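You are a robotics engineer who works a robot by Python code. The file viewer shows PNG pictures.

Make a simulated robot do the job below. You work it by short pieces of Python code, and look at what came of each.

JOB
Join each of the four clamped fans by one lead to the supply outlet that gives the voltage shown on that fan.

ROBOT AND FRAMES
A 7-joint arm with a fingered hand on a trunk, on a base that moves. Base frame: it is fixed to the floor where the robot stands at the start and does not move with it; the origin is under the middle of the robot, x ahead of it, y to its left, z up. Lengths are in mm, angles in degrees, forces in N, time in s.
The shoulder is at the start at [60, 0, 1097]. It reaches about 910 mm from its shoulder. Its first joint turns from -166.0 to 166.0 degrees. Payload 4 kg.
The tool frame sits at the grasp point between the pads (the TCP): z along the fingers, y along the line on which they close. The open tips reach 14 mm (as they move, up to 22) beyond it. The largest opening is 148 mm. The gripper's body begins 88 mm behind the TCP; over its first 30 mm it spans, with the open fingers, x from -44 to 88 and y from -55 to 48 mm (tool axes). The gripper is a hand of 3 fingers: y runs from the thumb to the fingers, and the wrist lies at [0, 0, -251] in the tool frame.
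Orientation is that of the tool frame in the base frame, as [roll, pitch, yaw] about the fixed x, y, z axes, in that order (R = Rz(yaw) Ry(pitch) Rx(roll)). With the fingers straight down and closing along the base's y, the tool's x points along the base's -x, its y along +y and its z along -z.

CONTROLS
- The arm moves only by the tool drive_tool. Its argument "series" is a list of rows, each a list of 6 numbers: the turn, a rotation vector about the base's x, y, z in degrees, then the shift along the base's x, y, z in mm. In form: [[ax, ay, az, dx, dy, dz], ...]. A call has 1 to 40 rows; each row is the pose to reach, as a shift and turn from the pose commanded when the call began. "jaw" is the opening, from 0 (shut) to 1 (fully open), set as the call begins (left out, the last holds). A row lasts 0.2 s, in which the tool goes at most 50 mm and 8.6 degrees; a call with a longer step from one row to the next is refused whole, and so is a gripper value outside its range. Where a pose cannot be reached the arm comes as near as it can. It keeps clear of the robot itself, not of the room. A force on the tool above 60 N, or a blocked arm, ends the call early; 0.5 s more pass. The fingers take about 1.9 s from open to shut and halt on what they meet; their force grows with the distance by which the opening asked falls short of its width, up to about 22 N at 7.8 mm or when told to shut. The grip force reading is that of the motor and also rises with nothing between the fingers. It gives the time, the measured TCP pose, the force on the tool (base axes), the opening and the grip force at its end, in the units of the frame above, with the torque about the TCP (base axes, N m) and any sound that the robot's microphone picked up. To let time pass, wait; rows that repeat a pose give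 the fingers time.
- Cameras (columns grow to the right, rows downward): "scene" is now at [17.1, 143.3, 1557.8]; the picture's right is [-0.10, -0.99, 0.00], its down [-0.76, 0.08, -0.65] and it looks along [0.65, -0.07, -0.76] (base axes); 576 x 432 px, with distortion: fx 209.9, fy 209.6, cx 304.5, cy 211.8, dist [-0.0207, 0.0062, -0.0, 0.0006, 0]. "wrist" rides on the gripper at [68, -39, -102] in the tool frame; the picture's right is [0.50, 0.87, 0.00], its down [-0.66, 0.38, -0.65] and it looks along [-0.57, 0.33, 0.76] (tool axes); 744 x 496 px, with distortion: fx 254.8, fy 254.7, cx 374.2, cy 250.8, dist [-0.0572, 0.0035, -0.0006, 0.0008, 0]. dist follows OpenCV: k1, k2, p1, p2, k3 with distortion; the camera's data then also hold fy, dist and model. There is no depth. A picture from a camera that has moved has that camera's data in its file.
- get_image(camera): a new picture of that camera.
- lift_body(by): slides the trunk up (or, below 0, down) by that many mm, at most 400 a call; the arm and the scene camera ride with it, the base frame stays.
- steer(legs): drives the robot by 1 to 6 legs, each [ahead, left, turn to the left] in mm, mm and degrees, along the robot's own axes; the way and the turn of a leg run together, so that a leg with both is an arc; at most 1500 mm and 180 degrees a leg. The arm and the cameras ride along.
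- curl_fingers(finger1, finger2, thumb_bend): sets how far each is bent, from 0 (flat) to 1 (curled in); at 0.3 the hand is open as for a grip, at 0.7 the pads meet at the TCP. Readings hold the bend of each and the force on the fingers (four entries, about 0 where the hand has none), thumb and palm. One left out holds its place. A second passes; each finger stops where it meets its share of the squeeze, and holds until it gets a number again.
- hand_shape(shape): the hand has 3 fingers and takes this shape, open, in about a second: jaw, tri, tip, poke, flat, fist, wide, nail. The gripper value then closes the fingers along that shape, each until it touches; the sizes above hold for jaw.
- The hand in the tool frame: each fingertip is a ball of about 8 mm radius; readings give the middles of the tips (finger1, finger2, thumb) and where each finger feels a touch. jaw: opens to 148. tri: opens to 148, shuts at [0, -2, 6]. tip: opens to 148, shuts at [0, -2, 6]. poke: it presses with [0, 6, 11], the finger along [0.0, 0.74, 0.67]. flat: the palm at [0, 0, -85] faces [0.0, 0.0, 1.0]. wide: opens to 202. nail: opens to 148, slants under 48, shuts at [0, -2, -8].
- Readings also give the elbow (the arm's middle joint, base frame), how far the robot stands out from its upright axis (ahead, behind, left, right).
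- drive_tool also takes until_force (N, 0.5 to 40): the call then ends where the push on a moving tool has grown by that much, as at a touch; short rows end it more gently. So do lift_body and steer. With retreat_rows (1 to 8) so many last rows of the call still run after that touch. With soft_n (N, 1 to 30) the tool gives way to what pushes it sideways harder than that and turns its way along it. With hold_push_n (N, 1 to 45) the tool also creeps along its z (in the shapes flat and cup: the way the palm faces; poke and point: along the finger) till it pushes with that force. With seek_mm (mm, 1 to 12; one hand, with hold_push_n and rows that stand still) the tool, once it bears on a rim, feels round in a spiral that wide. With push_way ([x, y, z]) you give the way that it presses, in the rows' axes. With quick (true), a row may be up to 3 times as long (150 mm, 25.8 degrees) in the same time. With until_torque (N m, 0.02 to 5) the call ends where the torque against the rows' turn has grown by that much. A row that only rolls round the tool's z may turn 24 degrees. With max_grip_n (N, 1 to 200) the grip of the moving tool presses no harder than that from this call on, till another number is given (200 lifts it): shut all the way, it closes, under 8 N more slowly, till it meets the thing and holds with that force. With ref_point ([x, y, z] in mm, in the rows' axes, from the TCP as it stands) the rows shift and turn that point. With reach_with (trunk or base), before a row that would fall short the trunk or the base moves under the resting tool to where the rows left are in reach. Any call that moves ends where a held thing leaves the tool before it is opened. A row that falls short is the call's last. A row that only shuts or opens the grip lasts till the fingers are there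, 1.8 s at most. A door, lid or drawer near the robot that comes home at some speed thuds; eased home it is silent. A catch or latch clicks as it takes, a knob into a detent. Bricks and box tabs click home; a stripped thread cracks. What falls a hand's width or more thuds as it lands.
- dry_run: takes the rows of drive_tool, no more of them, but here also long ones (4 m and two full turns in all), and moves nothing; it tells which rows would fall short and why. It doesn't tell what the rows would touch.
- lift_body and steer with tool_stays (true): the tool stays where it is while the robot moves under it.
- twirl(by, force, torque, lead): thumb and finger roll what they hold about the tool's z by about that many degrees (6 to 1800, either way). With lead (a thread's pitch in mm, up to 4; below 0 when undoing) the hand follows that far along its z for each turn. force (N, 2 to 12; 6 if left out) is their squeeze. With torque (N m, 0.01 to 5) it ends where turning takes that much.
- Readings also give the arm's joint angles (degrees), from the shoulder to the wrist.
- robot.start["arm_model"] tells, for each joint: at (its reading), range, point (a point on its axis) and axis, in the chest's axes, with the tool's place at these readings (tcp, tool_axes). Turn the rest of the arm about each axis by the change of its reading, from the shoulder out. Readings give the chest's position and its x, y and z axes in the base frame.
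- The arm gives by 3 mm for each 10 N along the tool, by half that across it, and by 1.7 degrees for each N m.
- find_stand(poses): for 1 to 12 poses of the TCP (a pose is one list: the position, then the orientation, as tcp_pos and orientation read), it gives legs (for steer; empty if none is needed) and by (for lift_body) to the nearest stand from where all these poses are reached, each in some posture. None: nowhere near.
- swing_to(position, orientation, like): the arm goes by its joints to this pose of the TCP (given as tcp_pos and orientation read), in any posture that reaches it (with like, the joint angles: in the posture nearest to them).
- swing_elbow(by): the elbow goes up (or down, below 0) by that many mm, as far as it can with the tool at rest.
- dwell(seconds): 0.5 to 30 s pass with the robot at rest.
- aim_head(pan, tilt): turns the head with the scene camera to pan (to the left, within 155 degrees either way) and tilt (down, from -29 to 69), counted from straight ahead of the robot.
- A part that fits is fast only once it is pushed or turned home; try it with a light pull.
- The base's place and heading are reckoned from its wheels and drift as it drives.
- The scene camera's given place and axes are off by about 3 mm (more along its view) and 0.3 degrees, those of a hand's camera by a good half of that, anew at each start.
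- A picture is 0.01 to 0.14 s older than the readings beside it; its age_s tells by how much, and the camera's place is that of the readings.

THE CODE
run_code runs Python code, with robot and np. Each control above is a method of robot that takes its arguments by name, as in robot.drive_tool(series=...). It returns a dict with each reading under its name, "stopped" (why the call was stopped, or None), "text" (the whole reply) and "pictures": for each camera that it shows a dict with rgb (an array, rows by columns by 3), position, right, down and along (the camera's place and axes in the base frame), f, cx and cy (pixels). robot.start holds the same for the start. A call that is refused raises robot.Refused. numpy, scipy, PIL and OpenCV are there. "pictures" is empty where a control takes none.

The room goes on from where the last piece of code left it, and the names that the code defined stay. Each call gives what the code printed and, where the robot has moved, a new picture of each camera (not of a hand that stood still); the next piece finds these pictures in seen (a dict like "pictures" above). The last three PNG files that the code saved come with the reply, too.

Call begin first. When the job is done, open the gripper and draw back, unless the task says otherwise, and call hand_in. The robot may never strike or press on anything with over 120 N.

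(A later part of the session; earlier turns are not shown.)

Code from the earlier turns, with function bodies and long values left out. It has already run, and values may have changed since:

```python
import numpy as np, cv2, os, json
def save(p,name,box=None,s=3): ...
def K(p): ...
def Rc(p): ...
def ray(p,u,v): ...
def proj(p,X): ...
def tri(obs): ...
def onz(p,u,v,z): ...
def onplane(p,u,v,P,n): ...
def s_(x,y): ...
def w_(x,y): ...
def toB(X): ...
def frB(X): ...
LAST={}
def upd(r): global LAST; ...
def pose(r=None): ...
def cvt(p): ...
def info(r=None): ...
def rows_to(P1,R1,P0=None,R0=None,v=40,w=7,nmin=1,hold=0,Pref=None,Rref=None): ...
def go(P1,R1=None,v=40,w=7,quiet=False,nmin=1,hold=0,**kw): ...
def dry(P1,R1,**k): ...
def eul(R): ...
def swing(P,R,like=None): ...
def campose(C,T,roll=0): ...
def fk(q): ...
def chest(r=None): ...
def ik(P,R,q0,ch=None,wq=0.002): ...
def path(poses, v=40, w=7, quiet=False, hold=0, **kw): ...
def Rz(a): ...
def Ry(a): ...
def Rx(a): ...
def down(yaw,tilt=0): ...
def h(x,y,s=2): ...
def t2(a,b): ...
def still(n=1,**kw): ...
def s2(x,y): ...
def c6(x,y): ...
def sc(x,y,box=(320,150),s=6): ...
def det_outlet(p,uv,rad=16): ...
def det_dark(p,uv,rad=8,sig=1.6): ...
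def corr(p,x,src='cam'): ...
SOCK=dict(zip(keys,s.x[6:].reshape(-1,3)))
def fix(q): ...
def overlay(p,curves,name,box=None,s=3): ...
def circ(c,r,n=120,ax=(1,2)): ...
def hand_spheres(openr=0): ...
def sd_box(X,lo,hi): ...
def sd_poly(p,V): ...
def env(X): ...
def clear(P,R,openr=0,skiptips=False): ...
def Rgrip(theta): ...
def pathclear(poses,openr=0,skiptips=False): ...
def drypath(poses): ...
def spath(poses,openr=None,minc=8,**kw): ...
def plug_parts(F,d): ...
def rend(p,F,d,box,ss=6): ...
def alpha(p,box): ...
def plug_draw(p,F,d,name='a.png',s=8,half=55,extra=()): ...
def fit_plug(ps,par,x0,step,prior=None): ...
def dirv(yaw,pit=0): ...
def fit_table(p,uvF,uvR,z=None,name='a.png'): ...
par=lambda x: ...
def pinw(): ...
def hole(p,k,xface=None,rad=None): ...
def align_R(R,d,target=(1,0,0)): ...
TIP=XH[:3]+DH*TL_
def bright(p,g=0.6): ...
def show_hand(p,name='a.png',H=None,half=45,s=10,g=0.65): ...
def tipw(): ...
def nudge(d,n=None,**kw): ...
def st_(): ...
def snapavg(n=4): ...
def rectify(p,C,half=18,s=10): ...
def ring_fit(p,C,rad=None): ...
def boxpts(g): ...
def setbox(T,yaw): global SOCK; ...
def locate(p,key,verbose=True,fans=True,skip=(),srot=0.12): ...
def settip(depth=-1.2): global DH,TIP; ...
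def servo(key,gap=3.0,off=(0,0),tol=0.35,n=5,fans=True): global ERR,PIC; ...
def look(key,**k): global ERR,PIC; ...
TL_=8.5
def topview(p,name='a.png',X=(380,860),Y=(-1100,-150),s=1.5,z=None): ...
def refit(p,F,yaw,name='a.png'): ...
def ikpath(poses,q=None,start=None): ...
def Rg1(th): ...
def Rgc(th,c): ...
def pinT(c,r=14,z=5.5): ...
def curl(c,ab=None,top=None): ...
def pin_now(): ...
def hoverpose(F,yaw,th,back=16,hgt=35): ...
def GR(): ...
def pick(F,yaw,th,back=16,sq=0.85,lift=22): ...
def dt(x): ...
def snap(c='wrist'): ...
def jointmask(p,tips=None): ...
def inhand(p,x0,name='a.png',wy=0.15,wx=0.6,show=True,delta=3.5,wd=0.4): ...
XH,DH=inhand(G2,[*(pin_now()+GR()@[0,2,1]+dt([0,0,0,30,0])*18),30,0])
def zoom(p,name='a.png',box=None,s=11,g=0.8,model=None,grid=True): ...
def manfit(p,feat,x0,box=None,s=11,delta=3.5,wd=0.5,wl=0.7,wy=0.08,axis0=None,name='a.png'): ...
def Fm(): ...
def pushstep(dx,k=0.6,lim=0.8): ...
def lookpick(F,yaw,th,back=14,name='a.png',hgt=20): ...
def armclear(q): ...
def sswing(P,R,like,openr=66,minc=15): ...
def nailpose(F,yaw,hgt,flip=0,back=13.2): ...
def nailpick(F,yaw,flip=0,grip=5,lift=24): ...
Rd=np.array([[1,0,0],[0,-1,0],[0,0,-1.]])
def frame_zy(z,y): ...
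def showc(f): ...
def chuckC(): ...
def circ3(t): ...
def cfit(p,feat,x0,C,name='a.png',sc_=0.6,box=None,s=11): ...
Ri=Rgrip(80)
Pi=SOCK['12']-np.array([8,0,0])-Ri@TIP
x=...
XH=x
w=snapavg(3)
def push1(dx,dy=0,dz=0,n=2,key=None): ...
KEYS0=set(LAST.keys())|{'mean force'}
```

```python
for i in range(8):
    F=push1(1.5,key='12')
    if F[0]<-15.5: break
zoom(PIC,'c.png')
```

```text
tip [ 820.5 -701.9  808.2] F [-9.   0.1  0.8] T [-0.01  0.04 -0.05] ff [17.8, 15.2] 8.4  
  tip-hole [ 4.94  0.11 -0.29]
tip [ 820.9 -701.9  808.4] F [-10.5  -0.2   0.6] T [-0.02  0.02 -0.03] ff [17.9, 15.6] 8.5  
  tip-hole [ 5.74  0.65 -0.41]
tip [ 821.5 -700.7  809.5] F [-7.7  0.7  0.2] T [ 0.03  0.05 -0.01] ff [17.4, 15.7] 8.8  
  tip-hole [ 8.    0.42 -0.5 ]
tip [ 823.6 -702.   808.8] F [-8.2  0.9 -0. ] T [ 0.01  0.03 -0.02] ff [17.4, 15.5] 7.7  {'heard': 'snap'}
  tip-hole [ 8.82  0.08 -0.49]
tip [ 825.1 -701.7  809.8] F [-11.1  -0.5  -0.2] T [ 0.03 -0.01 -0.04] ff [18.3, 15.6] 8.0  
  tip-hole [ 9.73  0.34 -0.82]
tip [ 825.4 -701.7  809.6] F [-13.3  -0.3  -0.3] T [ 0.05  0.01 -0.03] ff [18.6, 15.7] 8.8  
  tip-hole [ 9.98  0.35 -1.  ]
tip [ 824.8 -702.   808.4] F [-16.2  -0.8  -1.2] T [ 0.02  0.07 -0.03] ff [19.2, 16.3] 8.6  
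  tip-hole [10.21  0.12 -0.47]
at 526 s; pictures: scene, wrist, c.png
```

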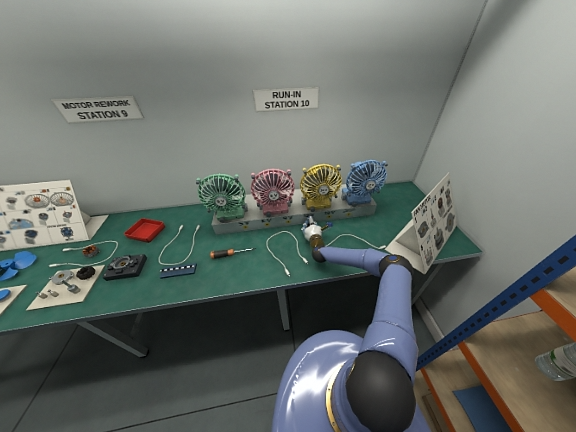

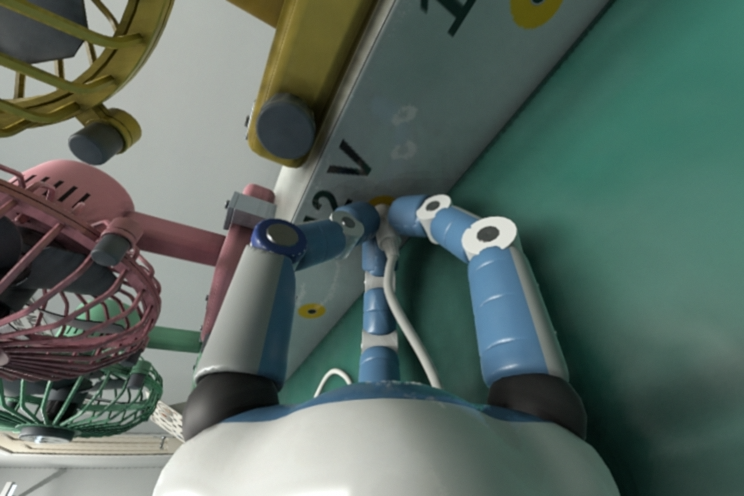

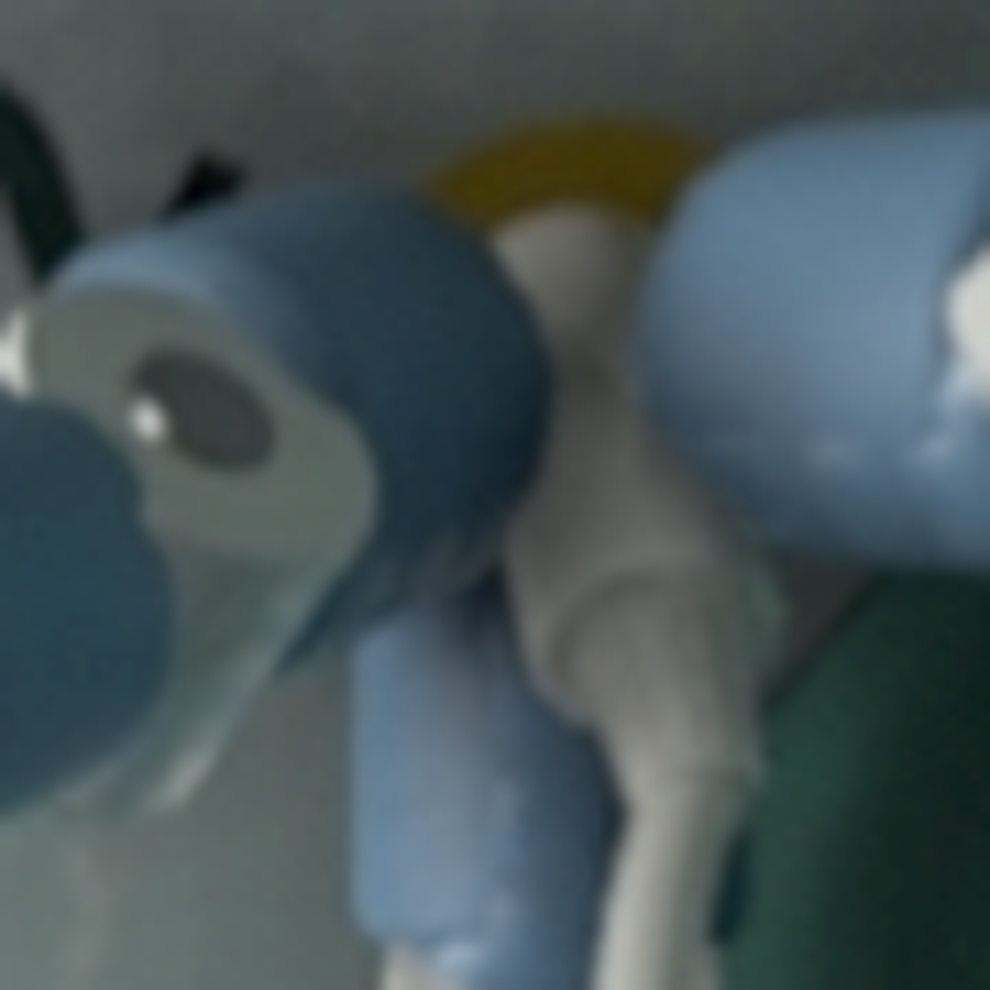

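```python
KEYS0|={'heard_'}
F=push1(-5,n=3)
for i in range(8):
    if F[0]>2.0: break
    F=push1(-1.0)
look('12')
F=push1(1.5)
r=still(4,jaw=0.17); info()
P,R=pose()
r=go(P+np.array([-28,0,2]),R,v=5,quiet=True)
if r['stopped']: print(r['stopped']); r=go(P+np.array([-28,0,2]),R,v=5,quiet=True)
r=go(P+np.array([-45,0,35]),R,v=6,until_force=4)
w=snapavg(2); save(w,'w.png',s=2)
```

```text
tip [ 824.3 -702.2  808.2] F [-6.2  0.3 -2.5] T [-0.02  0.02  0.02] ff [17.2, 15.6] 5.9  
tip [ 824.  -701.7  808.5] F [-6.1  0.8 -2. ] T [ 0.    0.01 -0.01] ff [16.9, 15.5] 6.8  
tip [ 823.7 -701.8  808.6] F [-3.4  1.3 -2.3] T [-0.01 -0.01  0.03] ff [16.5, 15.2] 7.0  
tip [ 824.3 -700.6  809. ] F [-1.4 -0.  -2.5] T [-0.01  0.03  0.01] ff [16.7, 14.3] 6.7  
tip [ 824.  -700.6  808.7] F [ 1.7 -0.6 -0.4] T [ 0.   -0.02  0.  ] ff [15.6, 13.2] 6.4  
tip [ 823.9 -700.6  808.7] F [ 2.4 -0.4 -1. ] T [-0.    0.02  0.  ] ff [15.5, 13.1] 6.0  
  tip-hole [ 9.41  1.11 -1.14]
tip [ 823.9 -700.6  808.9] F [ 0.1 -0.5 -1.8] T [ 0.    0.   -0.02] ff [15.8, 13.3] 6.4  
t 537.4 stop None P [ 794.2  -698.83  815.  ] x [ 0. -1.  0.] y [-0.18 -0.   -0.98] z [ 0.98  0.   -0.18]
  F [-0.3   1.33 -0.7 ] T [0.01 0.03 0.01] w 25.9 gf 0.2 ff [0.0, 0.1, 0.1, 0.1, 0.1, 0.0] tips [[17.9, 9.6, 6.3], [-17.9, 9.6, 5.9], [-0.5, -20.4, 5.8]]
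  q [43.2, 101.7, 61.2, 83.4, -24.4, -46.9, 120.9] elbow [ 325.88 -872.84 1023.4 ] base [   9.27 -676.15] 0.2 chest z 1108.7 []
t 540.8 stop None P [ 748.31 -698.6   849.1 ] x [ 0. -1. -0.] y [-0.17  0.   -0.98] z [ 0.98  0.   -0.17]
  F [ 0.09 -0.04 -0.1 ] T [-0.01 -0.03  0.  ] w 25.9 gf 0.1 ff [0.0, 0.0, 0.0, 0.0, 0.0, 0.0] tips [[17.9, 9.6, 6.3], [-17.9, 9.6, 5.9], [-0.5, -20.4, 5.8]]
  q [49.7, 97.3, 61.0, 98.5, -20.8, -53.3, 116.8] elbow [ 304.83 -906.91 1046.7 ] base [   9.27 -676.15] 0.2 chest z 1108.7 []
at 541 s; pictures: scene, wrist, w.png
```

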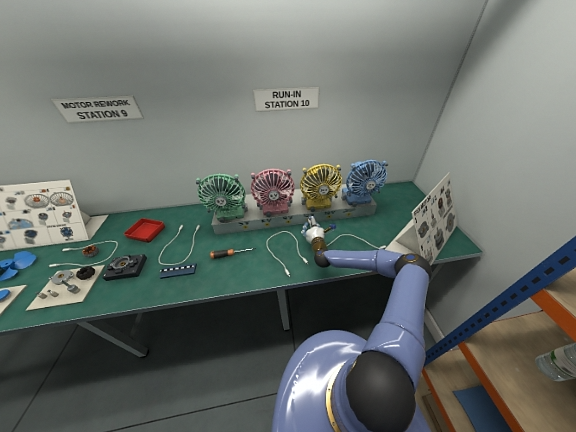

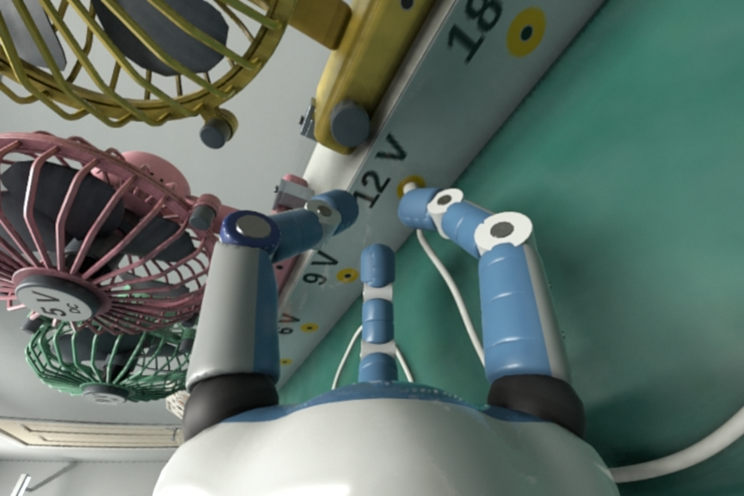

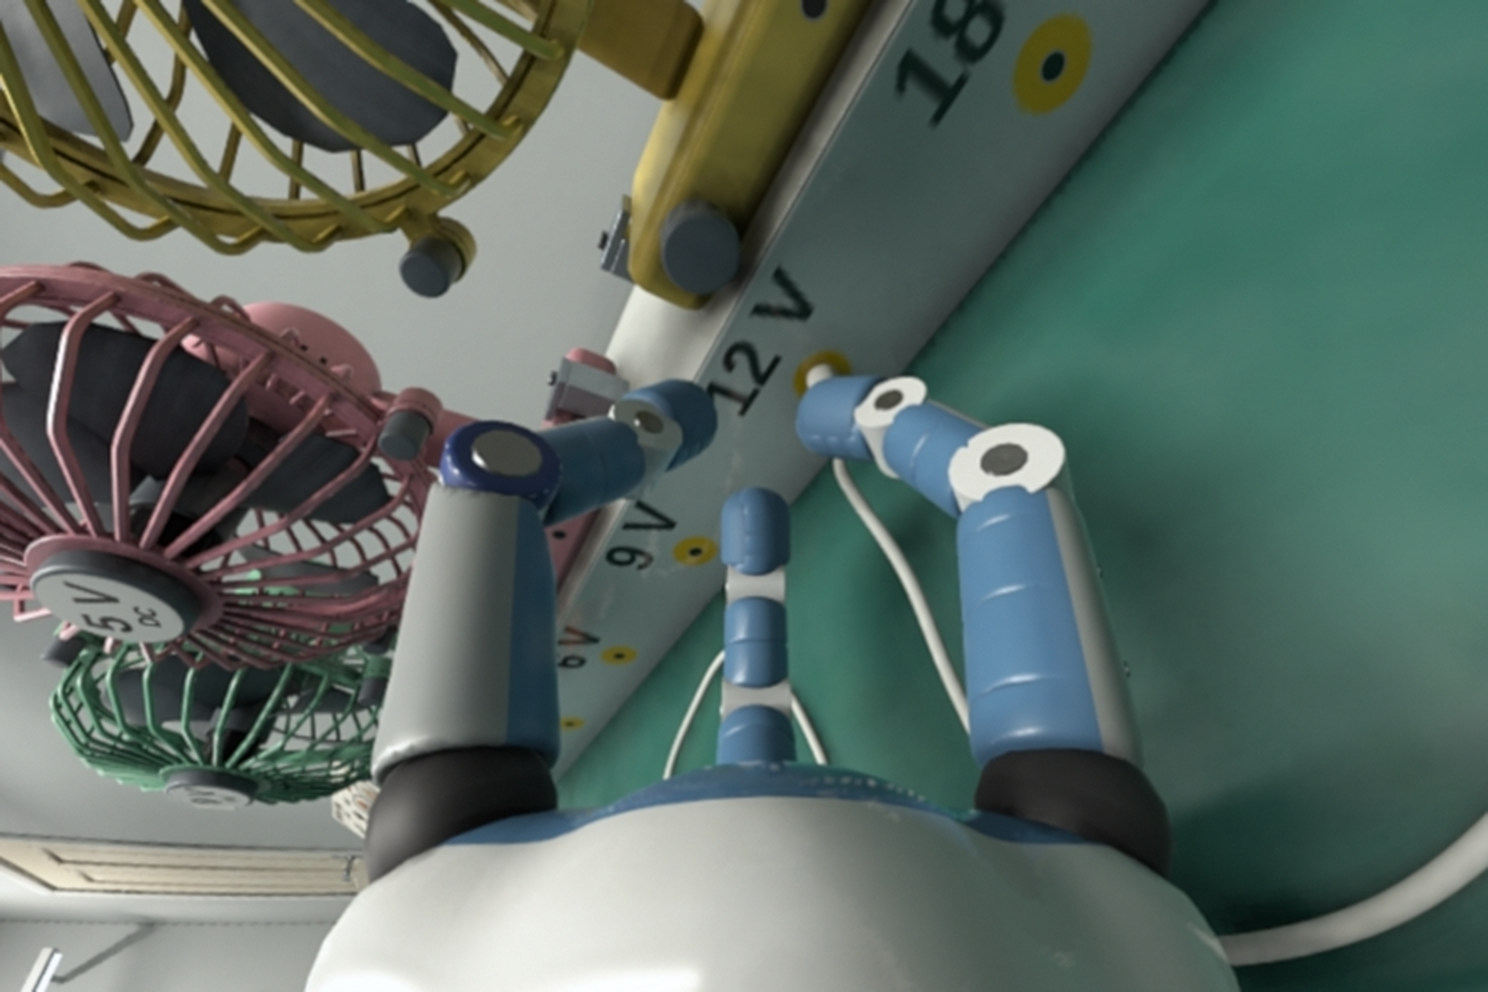

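```python
showc(nailpose); showc(nailpick); showc(topview)
r=spath([(np.array([670,-705,900.]),Ry(-60)@Rz(-90)@Rd),(np.array([600,-740,910.]),Ry(-35)@Rz(-50)@Rd),(np.array([540,-760,910.]),Ry(-10)@Rz(20)@Rd)],v=25,w=7,quiet=True)
upd(robot.hand_shape(shape='nail'))
r=spath([(np.array([540,-700,900.]),Rz(100)@Rd),(np.array([545,-640,870.]),Rz(190)@Rd)],v=25,w=8,openr=66)
w=snapavg(2); save(w,'w.png',s=2)
```

```text
nailpose ('F', 'yaw', 'hgt', 'flip', 'back', 'R', 'Q') ('down', 'dirv', 'np', 'r_', 'ZT') [None, 180, 2, (0, -5, 0)]
nailpick ('F', 'yaw', 'flip', 'grip', 'lift', 'P', 'R', 'r') ('nailpose', 'go', 'print', 'pose', 'LAST', 'upd', 'robot', 'drive_tool', 'info', 'nudge') [None, 10, 8, 0.17, True, 2, ('v', 'jaw', 'quiet', 'hold'), -6, 1, 2.5, ('v', 'until_force', 'quiet'), 'down', 0, 'finger forces', 6, 0.0, 3, ('series', 'jaw', 'max_grip_n', 'hold_push_n'), ('v',)]
topview ('p', 'name', 'X', 'Y', 's', 'z', 'xs', 'ys', 'YY', 'XX', 'Pn', 'c', 'x', 'y', 'r2', 'k', 'f', 'u', 'v', 'im', 'gx', 'r', 'gy') ('np', 'arange', 'int', 'meshgrid', 'c_', 'ravel', 'full', 'size', 'ZT', 'Rc', 'cv2', 'remap', 'reshape', 'shape', 'astype', 'float32', 'INTER_CUBIC', 'range', 'ceil', 'putText', 'str', 'drawMarker', 'Image', 'fromarray', 'save') [None, 1, 0, 3, 'position', 2, 'dist', 'f', 'cx', 'fy', 'cy', -10, 10, 6, 'rgb', 100, 0.5, (255, 255, 0), 7, 20, 14]
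clear {'bench': 53.7, 'foot': 59.6}
clear {}
t 552.0 stop None P [ 544.19 -640.13  869.  ] x [-0.99 -0.17  0.  ] y [-0.17  0.99 -0.  ] z [-0. -0. -1.]
  F [-0.38 -0.38  0.5 ] T [ 0.05 -0.02  0.03] w 146.8 gf 0.1 ff [0.0, 0.1, 0.0, 0.0, 0.1, 0.0] tips [[70.2, 41.3, 5.9], [-70.8, 41.1, 6.2], [-0.1, -82.3, 6.4]]
  q [12.7, 41.8, 22.5, 100.4, -22.5, 42.3, -78.3] elbow [ 315.76 -713.06 1336.6 ] base [   9.27 -676.15] 0.2 chest z 1108.7 []
at 552 s; pictures: scene, wrist, w.png
```

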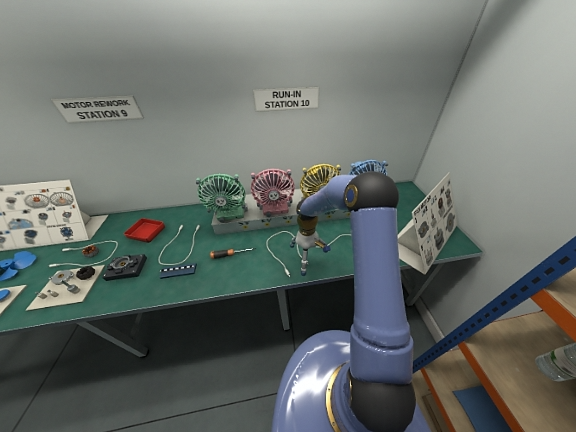

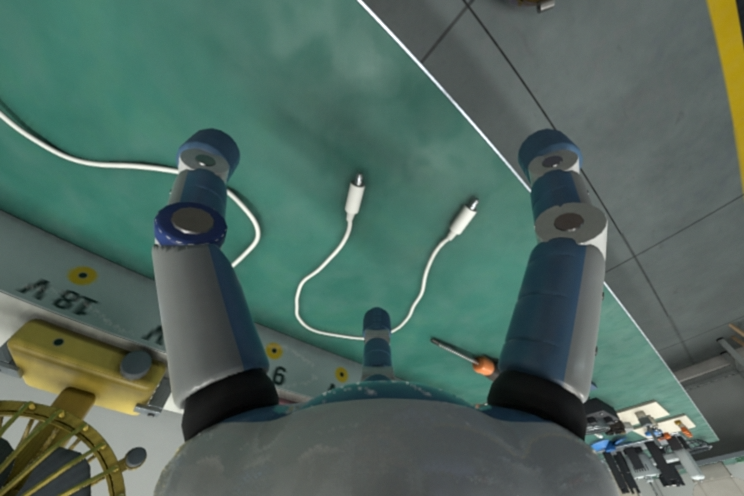

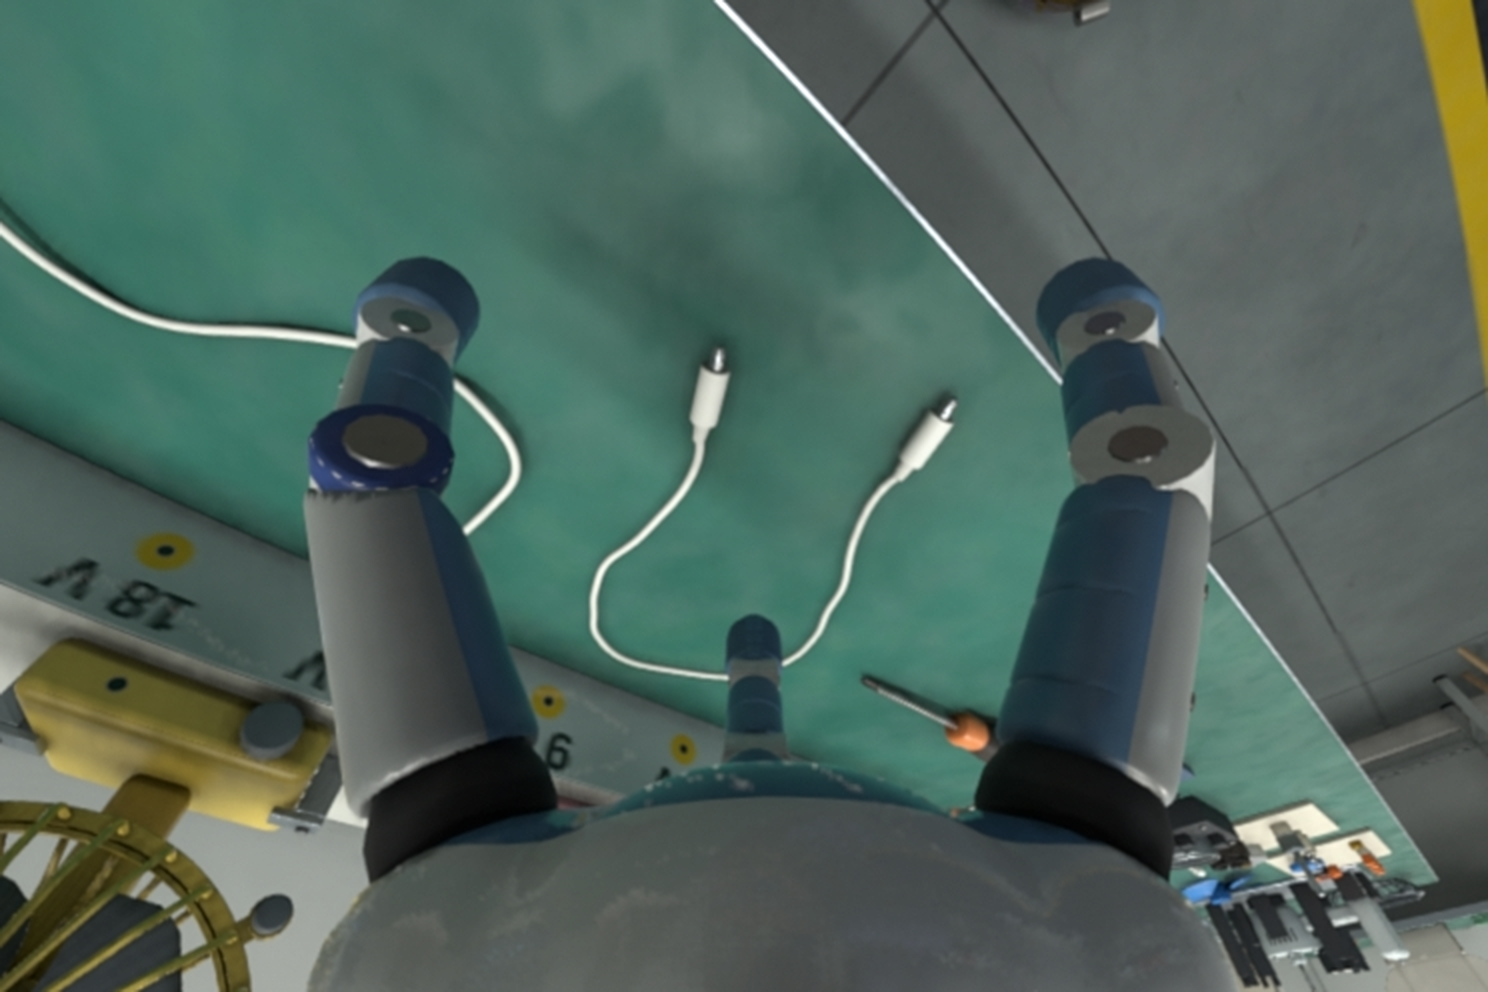

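```python
o=fit_table(w,(357,186),(352,210),name='a.png'); print(o)
```

```text
plug [ 564.02 -643.61 -154.19] rms 0.217
(array([ 564.02, -643.61,  786.  ]), np.float64(-154.1873793528219))
at 552 s; pictures: a.png
```

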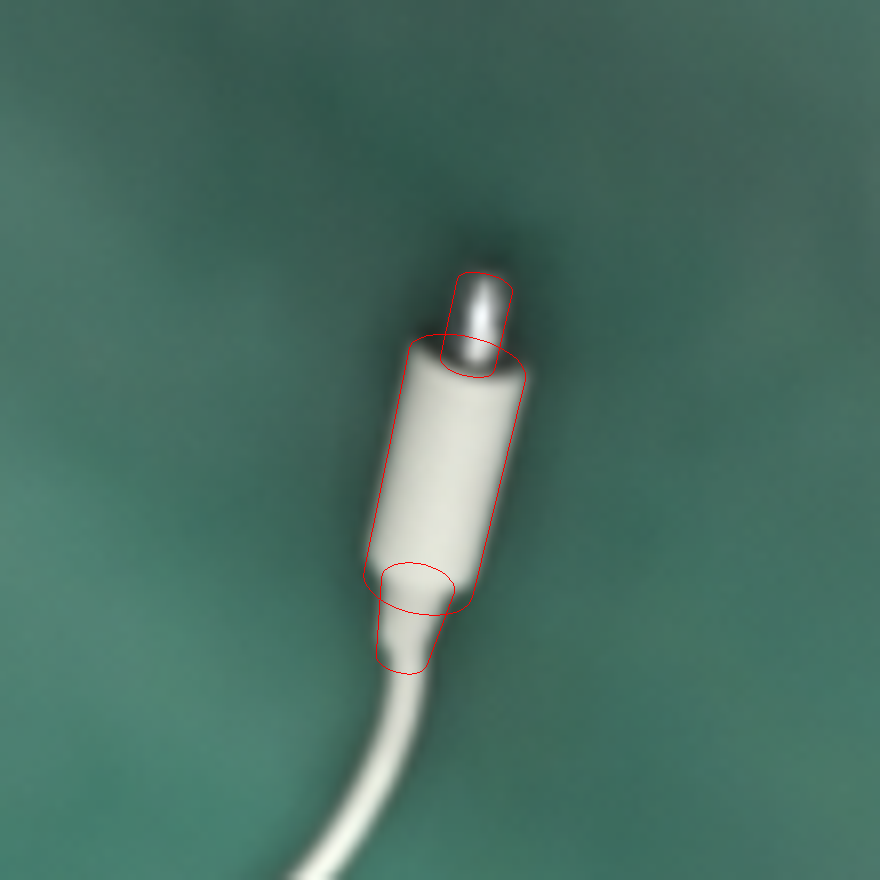

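```python
F,yaw=o
P_,R_=nailpose(F,yaw,30); print(P_,R_)
r=still(3,jaw=0.5)
r=spath([(P_,R_)],v=15,w=6,openr=40,minc=5,quiet=True)
w=snapavg(2); o=refit(w,F,yaw,name='a.png'); print(o)
F,yaw=o
nailpick(F,yaw)
w=snapavg(2); zoom(w,'b.png',box=(320,190,430,290),s=8)
```

```text
[ 573.73 -633.36  810.  ] [[-0.9  -0.44  0.  ]
 [-0.44  0.9   0.  ]
 [ 0.    0.   -1.  ]]
clear {'bench': 16.5}
plug [ 564.08 -643.38 -154.83] 0.226
(array([ 564.08, -643.38,  786.  ]), np.float64(-154.8262029368552))
t 560.4 stop stopped in row 14: the force on the tool changed by as much as was asked; the commanded pose now lies on the row's line, as far along as the tool got P [ 573.41 -630.74  779.3 ] x [-0.91 -0.42 -0.  ] y [-0.42  0.91 -0.01] z [ 0.01 -0.   -1.  ]
  F [0.17 0.14 2.1 ] T [ 0.01 -0.05 -0.02] w 25.5 gf 0.0 ff [0.1, 1.4, 0.0, 0.0, 0.3, 0.1] tips [[17.4, 9.4, -8.3], [-17.5, 10.5, -7.8], [-0.2, -21.4, -8.1]]
  q [10.1, 56.4, 21.4, 91.4, -30.2, 37.7, -88.1] elbow [ 361.23 -713.75 1268.7 ] base [   9.27 -676.15] 0.2 chest z 1108.7 [('touch', [None, [-14.3, 10.2, -0.6], [-0.3, -18.9, -0.6]])]
down [ 573.41 -630.74  779.3 ] [0.1, 1.4, 0.0, 0.0, 0.3, 0.1]
t 562.5 stop None P [ 574.2  -632.71  778.7 ] x [-0.91 -0.42 -0.  ] y [-0.42  0.91 -0.01] z [ 0.01 -0.   -1.  ]
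  F [-0.3  -0.96  1.9 ] T [-0.04 -0.02 -0.02] w 16.5 gf 5.2 ff [2.1, 2.8, 0.0, 0.0, 6.1, 0.0] tips [[11.5, 7.4, -10.1], [-12.4, 7.2, -9.8], [0.3, -16.8, -8.9]]
  q [10.0, 56.6, 21.3, 91.3, -30.3, 37.7, -88.1] elbow [ 362.99 -713.2  1263.9 ] base [   9.27 -676.15] 0.2 chest z 1108.7 [('touch', [[10.4, 1.1, -7.5], [-9.9, 2.2, -8.2], [-0.1, -12.0, -6.3]])]
t 563.5 stop None P [ 573.23 -632.19  800.7 ] x [-0.91 -0.42 -0.  ] y [-0.42  0.91 -0.01] z [ 0.01 -0.   -1.  ]
  F [ 0.46 -0.96  0.6 ] T [ 0.01 -0.    0.02] w 15.8 gf 3.3 ff [1.2, 2.3, 0.0, 0.0, 3.5, 0.1] tips [[11.9, 7.1, -8.6], [-13.2, 6.9, -9.0], [-0.1, -15.9, -7.7]]
  q [11.0, 53.7, 22.4, 92.5, -29.4, 39.5, -88.8] elbow [ 353.51 -714.26 1278.5 ] base [   9.27 -676.15] 0.2 chest z 1108.7 [('touch', [[11.6, 1.1, -7.1], [-9.1, 1.8, -7.9], [-0.3, -10.4, -7.0]])]
at 563 s; pictures: scene, wrist, a.png, b.png
```

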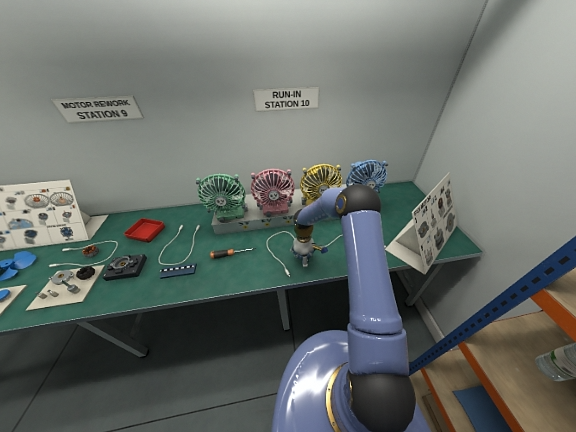

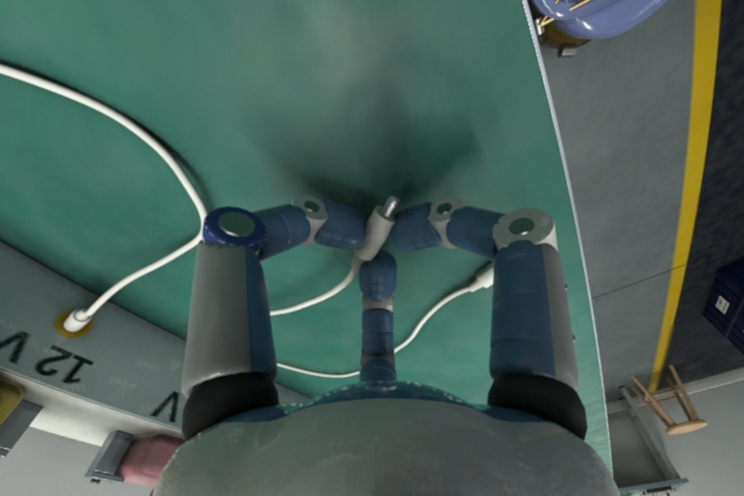

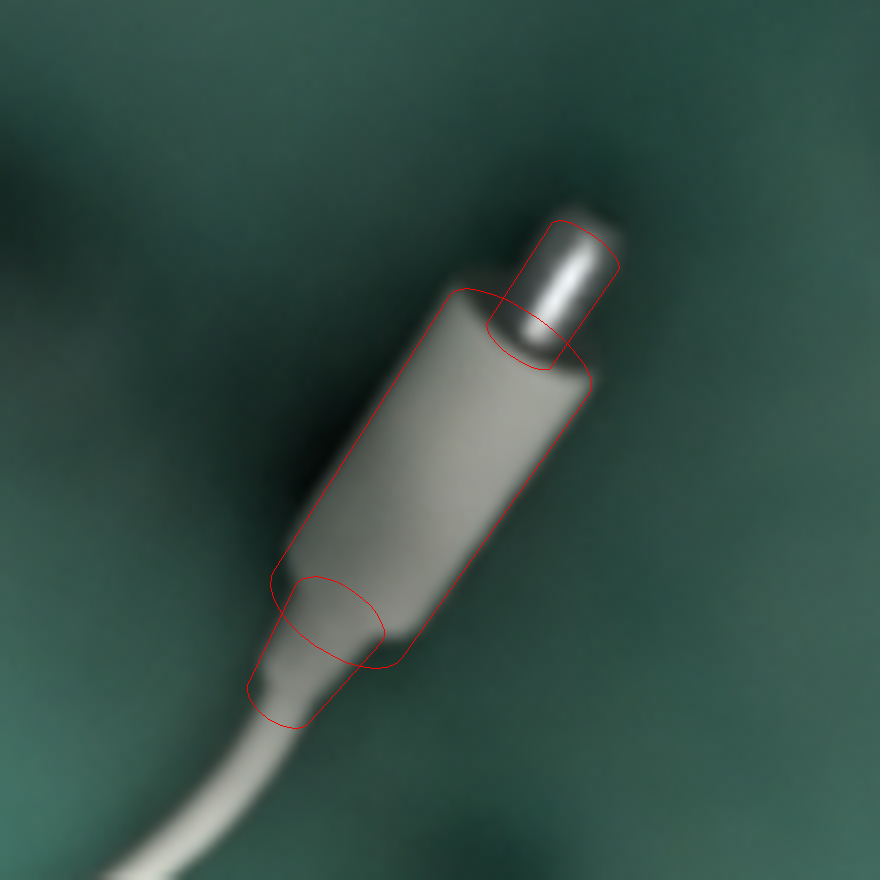

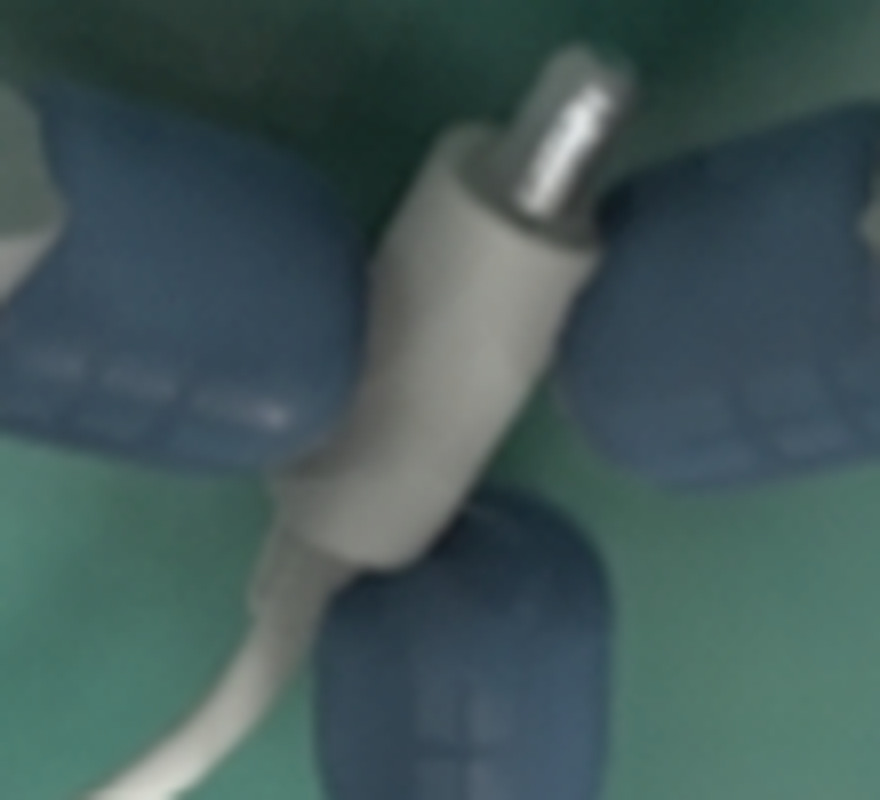

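```python
def hang(Y,X=418,yaw=180,via=()):
    R_=Rz(yaw)@Rd
    spath(list(via)+[(np.array([470,Y,803.]),R_),(np.array([X,Y,792.]),R_)],v=10,w=5,minc=3,quiet=True)
    go([X,Y,772],R_,v=6,quiet=True); info()
    still(6,jaw=0.3)
    r=go([X,Y,850],R_,v=15,quiet=True)
    if r['stopped']: r=go([X,Y,850],R_,v=15,quiet=True)
    upd(robot.hand_shape(shape='tip'))
    upd(robot.dwell(seconds=1.0))
    return snapavg(3)
wA=hang(-660,X=420,yaw=185)
save(wA,'w.png',s=2)
```

```text
clear {'bench': 6.9}
t 568.3 stop None P [ 421.62 -659.6   771.6 ] x [-1.   -0.09 -0.  ] y [-0.09  1.   -0.  ] z [ 0. -0. -1.]
  F [ 0.54 -0.01  0.1 ] T [ 0.04  0.01 -0.02] w 15.6 gf 2.9 ff [1.4, 2.3, 0.0, 0.1, 3.4, 0.0] tips [[12.8, 7.2, -8.9], [-13.0, 7.5, -7.8], [-0.1, -15.9, -7.7]]
  q [5.5, 42.8, 8.8, 126.2, -29.0, 12.8, -65.6] elbow [ 321.61 -696.53 1331.  ] base [   9.27 -676.15] 0.2 chest z 1108.7 [('touch', [[12.2, 1.6, -7.1], [-9.8, 1.8, -7.5], [0.8, -9.7, -7.1]])]
at 574 s; pictures: scene, wrist, w.png
```

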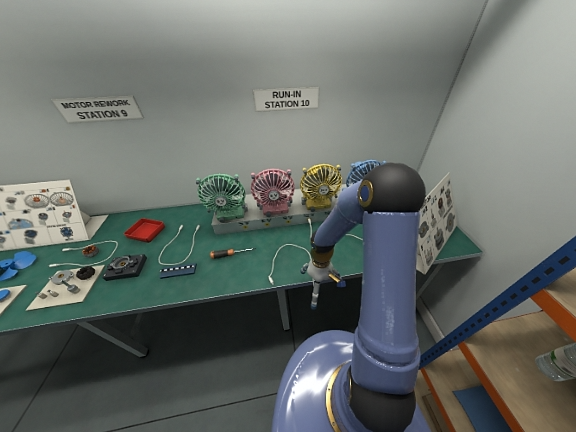

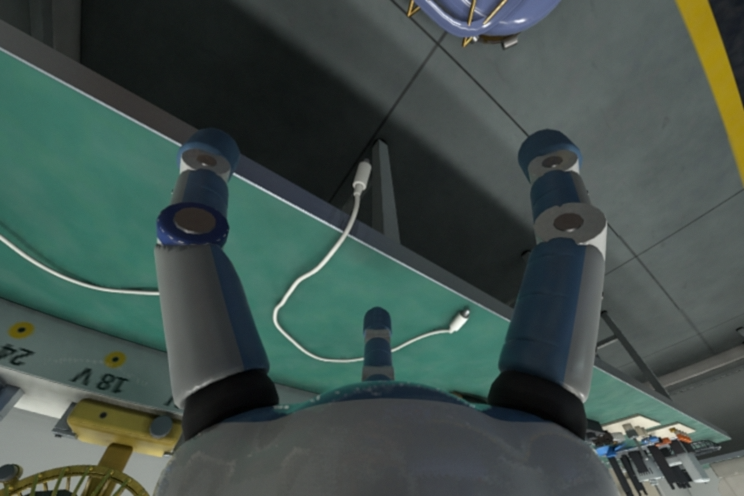

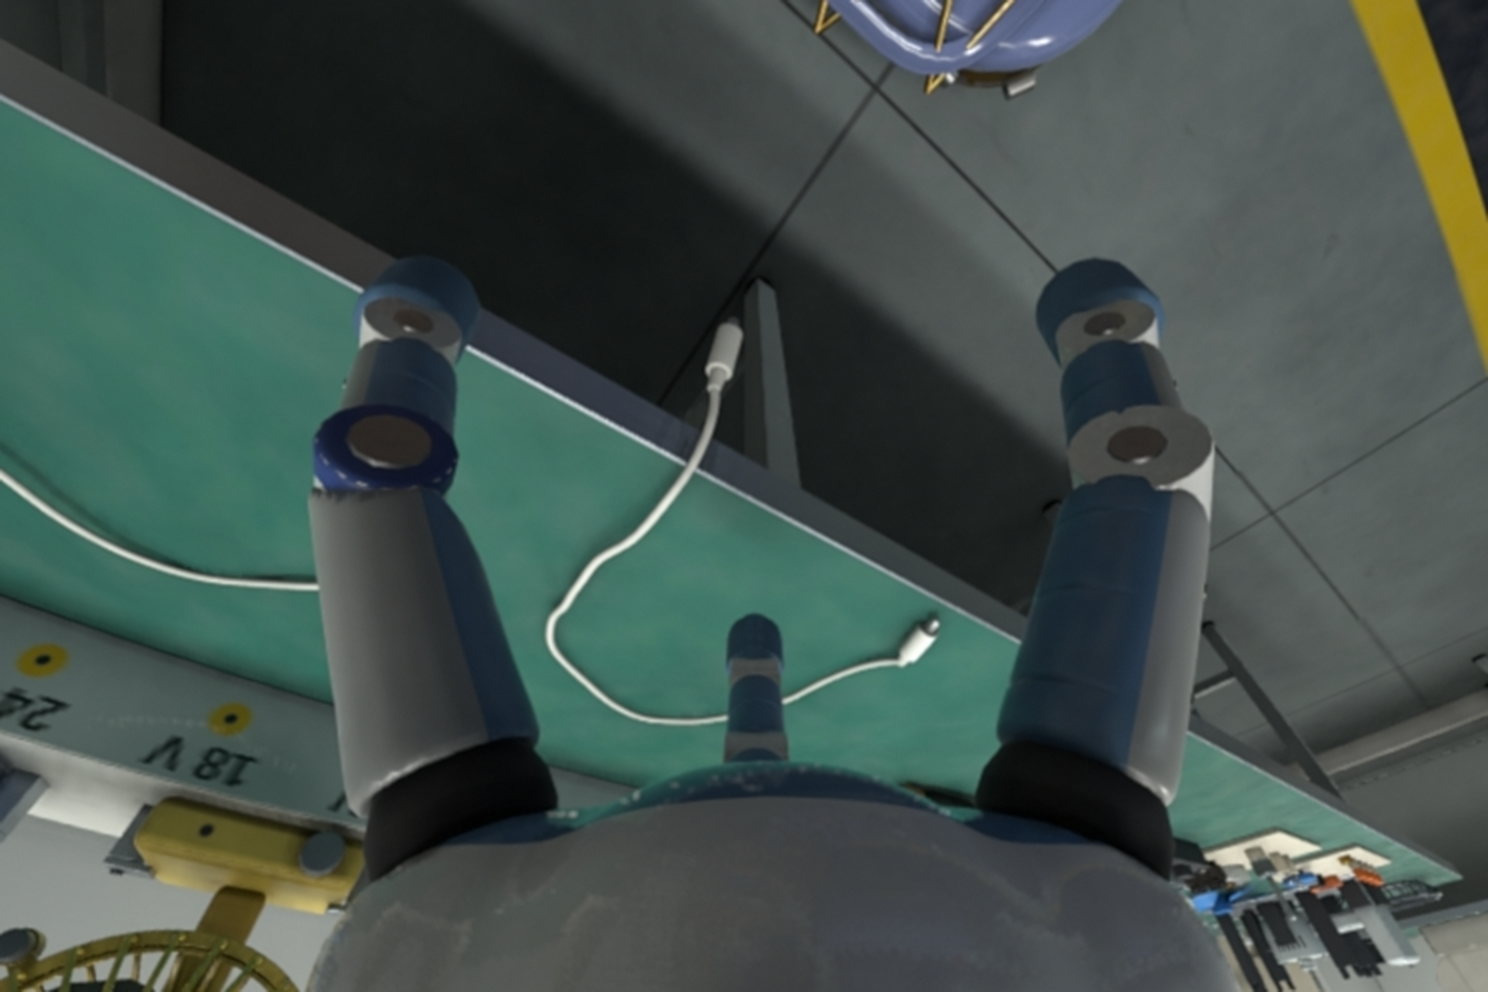

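```python
from PIL import Image
def pair(ps,uvs,name='a.png',half=32,s=10):
    global PB
    ims=[];PB=[]
    for p,uv in zip(ps,uvs):
        b=(int(uv[0])-half,int(uv[1])-half,int(uv[0])+half,int(uv[1])+half); PB.append((p,b))
        ims.append(np.array(Image.fromarray(p['rgb']).crop(b).resize((2*half*s,2*half*s),Image.BICUBIC)))
    Image.fromarray(np.hstack(ims)).save(name)
def ptri(*uvs,half=32,s=10):
    return tri([(p,(uv[0]-i*2*half*s)/s+b[0]-0.5,uv[1]/s+b[1]-0.5) for i,((p,b),uv) in enumerate(zip(PB,uvs))])
def view2(wA,uvA):
    X=onplane(wA,uvA[0],uvA[1],np.array([0,0,725.]),np.array([0,0,1.]))
    still(3,jaw=0.5,max_grip_n=200)
    spath([(np.array([430,X[1]+5,815.]),Rz(90)@Rd)],v=15,w=8,openr=40,quiet=True)
    upd(robot.dwell(seconds=0.5))
    wB=snapavg(3); pair([wA,wB],[uvA,proj(wB,X)]); return wB
wB=view2(wA,(361,177))
```

```text
clear {'bench': 24.7}
at 580 s; pictures: scene, wrist, a.png
```

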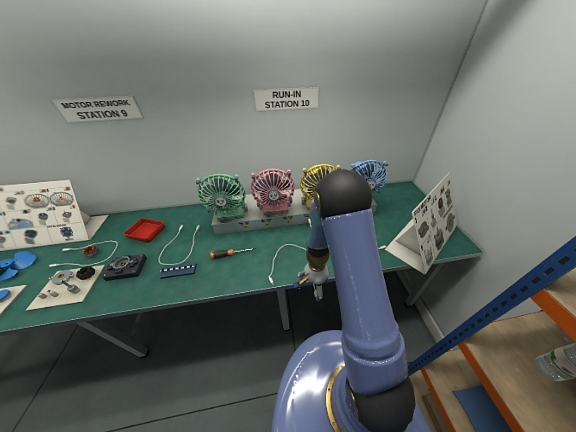

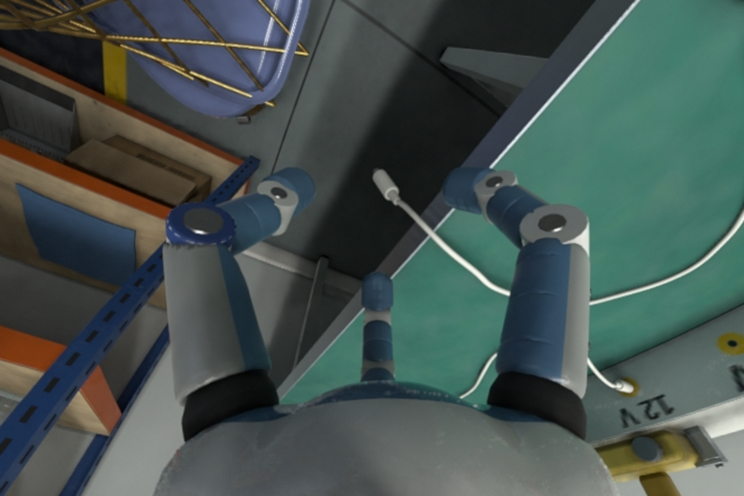

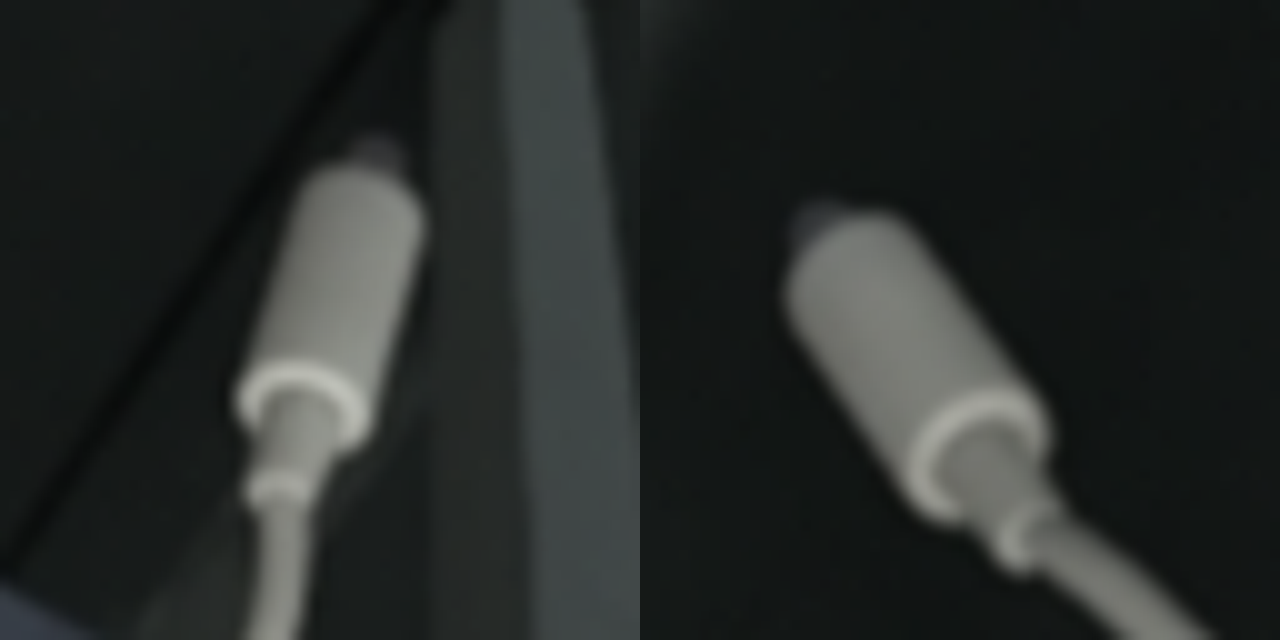

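```python
def hangfit(rear,front):
    Rr,e1=ptri(*rear); Ff,e2=ptri(*front)
    d=Ff-Rr; L=np.linalg.norm(d); d/=L; Ff=Rr+26.3*d
    print('rear',Rr,e1,e2,'L',L,'d',d,'ang',np.degrees(np.arccos(-d[2])))
    return Ff,d
def chuckpose(Ff,d,rel,back=19,out=3,yaw=0):
    # y of the tool toward the bench (turned by yaw), plug tilted by rel toward the thumb
    yb=Rz(yaw)@np.array([1.,0,0]); x=np.cross(yb,d); x/=np.linalg.norm(x); y0=np.cross(d,x)
    a=np.radians(rel); z=np.cos(a)*d+np.sin(a)*y0
    R=frame_zy(z,y0); G=Ff-back*d
    return G-5.5*R[:,2]-out*np.array([1.,0,0]),R
Ff,d=hangfit([(303,412),(980,458)],[(361,208),(850,272)])
Pg,Rg=chuckpose(Ff,d,18); print(Pg,Rg,Rg.T@d)
showc(hand_spheres); showc(clear)
print(drypath([(Pg-90*Rg[:,2],Rg),(Pg,Rg)])); ikpath([(Pg-90*Rg[:,2],Rg),(Pg,Rg)])
```

```text
rear [ 447.08 -659.7   743.93] [0.18 0.18] [0.06 0.06] L 26.648086776974274 d [-0.39 -0.05 -0.92] ang 23.01068791606894
[ 441.71 -659.76  742.68] [[ 0.    1.   -0.08]
 [ 1.   -0.   -0.05]
 [-0.05 -0.08 -1.  ]] [ 0.   -0.31  0.95]
hand_spheres ('openr', 'S', 'az', 'e', 'J', 'a', 'b', 't', 'r', 'z', 'rad') ('np', 'array', 'cos', 'radians', 'sin', 'zip', 'append') [None, (30, 150, 270), 0, (39, -84, 11), 46, 0.5, -41, 0.2, 10, 32, 0.85, -13, 8, 16, 5.5, -1, 1, (0, 0.33, 0.66), (-100, -120), 30, 22, (-115, -135), 42, (-160, -190, -220), 40, (0, 0, -251, 50), (73, -43, -111, 17), (50, -29, -120, 10)]
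clear ('P', 'R', 'openr', 'skiptips', 'H', 'X', 'k', 'v') ('hand_spheres', 'T', 'env', 'items', 'min', 'round', 'float') [None, 2, -10, 3, 60, 1]
every row is in reach
[ 449.31 -655.35  832.25] [-11.  37.  -8. 117.   4.  31.   1.] 0.0 elbow [ 295. -635. 1356.]
[ 441.71 -659.76  742.68] [ -8.  50.  -5. 115.   5.  20.  -0.] 0.0 elbow [ 346. -635. 1296.]
at 580 s; pictures: scene, wrist
```

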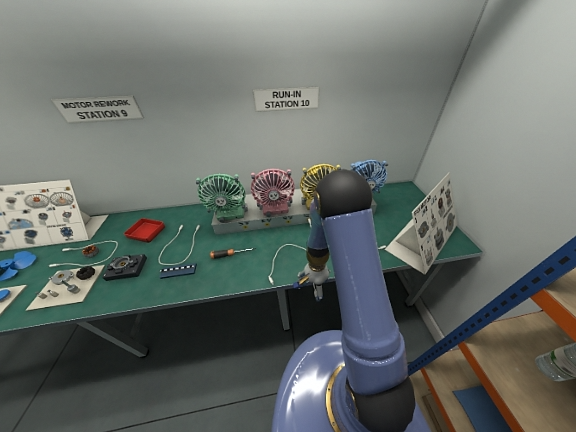

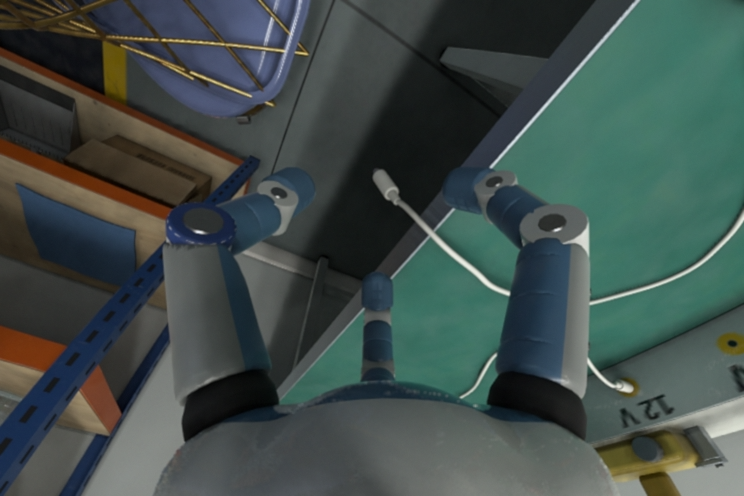

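```python
def chuck(Pg,Rg,grip=6):
    still(2,jaw=0.22)
    go(Pg-75*Rg[:,2],Rg,v=12,quiet=True)
    r=go(Pg,Rg,v=5,until_force=4,quiet=True)
    if r['stopped']: info(); raise RuntimeError('stopped')
    P,R=pose(); print('err',(P-Pg).round(1),'ff',LAST['finger forces'])
    w=snapavg(2); zoom(w,'b.png')
    still(8,jaw=0,max_grip_n=grip); info()
    w=snapavg(2); zoom(w,'a.png')
    return w
Pg,Rg=chuckpose(Ff,d,21,back=19.5,out=5)
w1=chuck(Pg,Rg)
```

```text
t 586.5 stop stopped in row 16: the force on the tool changed by as much as was asked; the commanded pose now lies on the row's line, as far along as the tool got P [ 438.5  -657.24  745.2 ] x [-0.    1.   -0.05] y [ 1.    0.   -0.03] z [-0.03 -0.05 -1.  ]
  F [-1.84 -0.74 -0.6 ] T [ 0.03 -0.02  0.11] w 33.0 gf 0.1 ff [1.7, 0.0, 0.0, 0.1, 0.0, 0.0] tips [[21.0, 11.9, 5.4], [-21.3, 11.6, 5.7], [0.4, -24.2, 5.5]]
  q [-9.0, 48.8, -5.4, 119.2, 6.3, 14.3, -0.9] elbow [ 341.5  -632.82 1303.4 ] base [   9.27 -676.15] 0.2 chest z 1108.7 [('touch', [[44.9, 35.0, -39.1], None, None])]
t 586.5 stop stopped in row 16: the force on the tool changed by as much as was asked; the commanded pose now lies on the row's line, as far along as the tool got P [ 438.5  -657.24  745.2 ] x [-0.    1.   -0.05] y [ 1.    0.   -0.03] z [-0.03 -0.05 -1.  ]
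  F [-1.84 -0.74 -0.6 ] T [ 0.03 -0.02  0.11] w 33.0 gf 0.1 ff [1.7, 0.0, 0.0, 0.1, 0.0, 0.0] tips [[21.0, 11.9, 5.4], [-21.3, 11.6, 5.7], [0.4, -24.2, 5.5]]
  q [-9.0, 48.8, -5.4, 119.2, 6.3, 14.3, -0.9] elbow [ 341.5  -632.82 1303.4 ] base [   9.27 -676.15] 0.2 chest z 1108.7 [('touch', [[44.9, 35.0, -39.1], None, None])]
Traceback (most recent call last):
  File "code132", line 12, in <module>
    w1=chuck(Pg,Rg)
  File "code132", line 5, in chuck
    if r['stopped']: info(); raise RuntimeError('stopped')
                             ^^^^^^^^^^^^^^^^^^^^^^^^^^^^^
RuntimeError: stopped
at 587 s; pictures: scene, wrist
```

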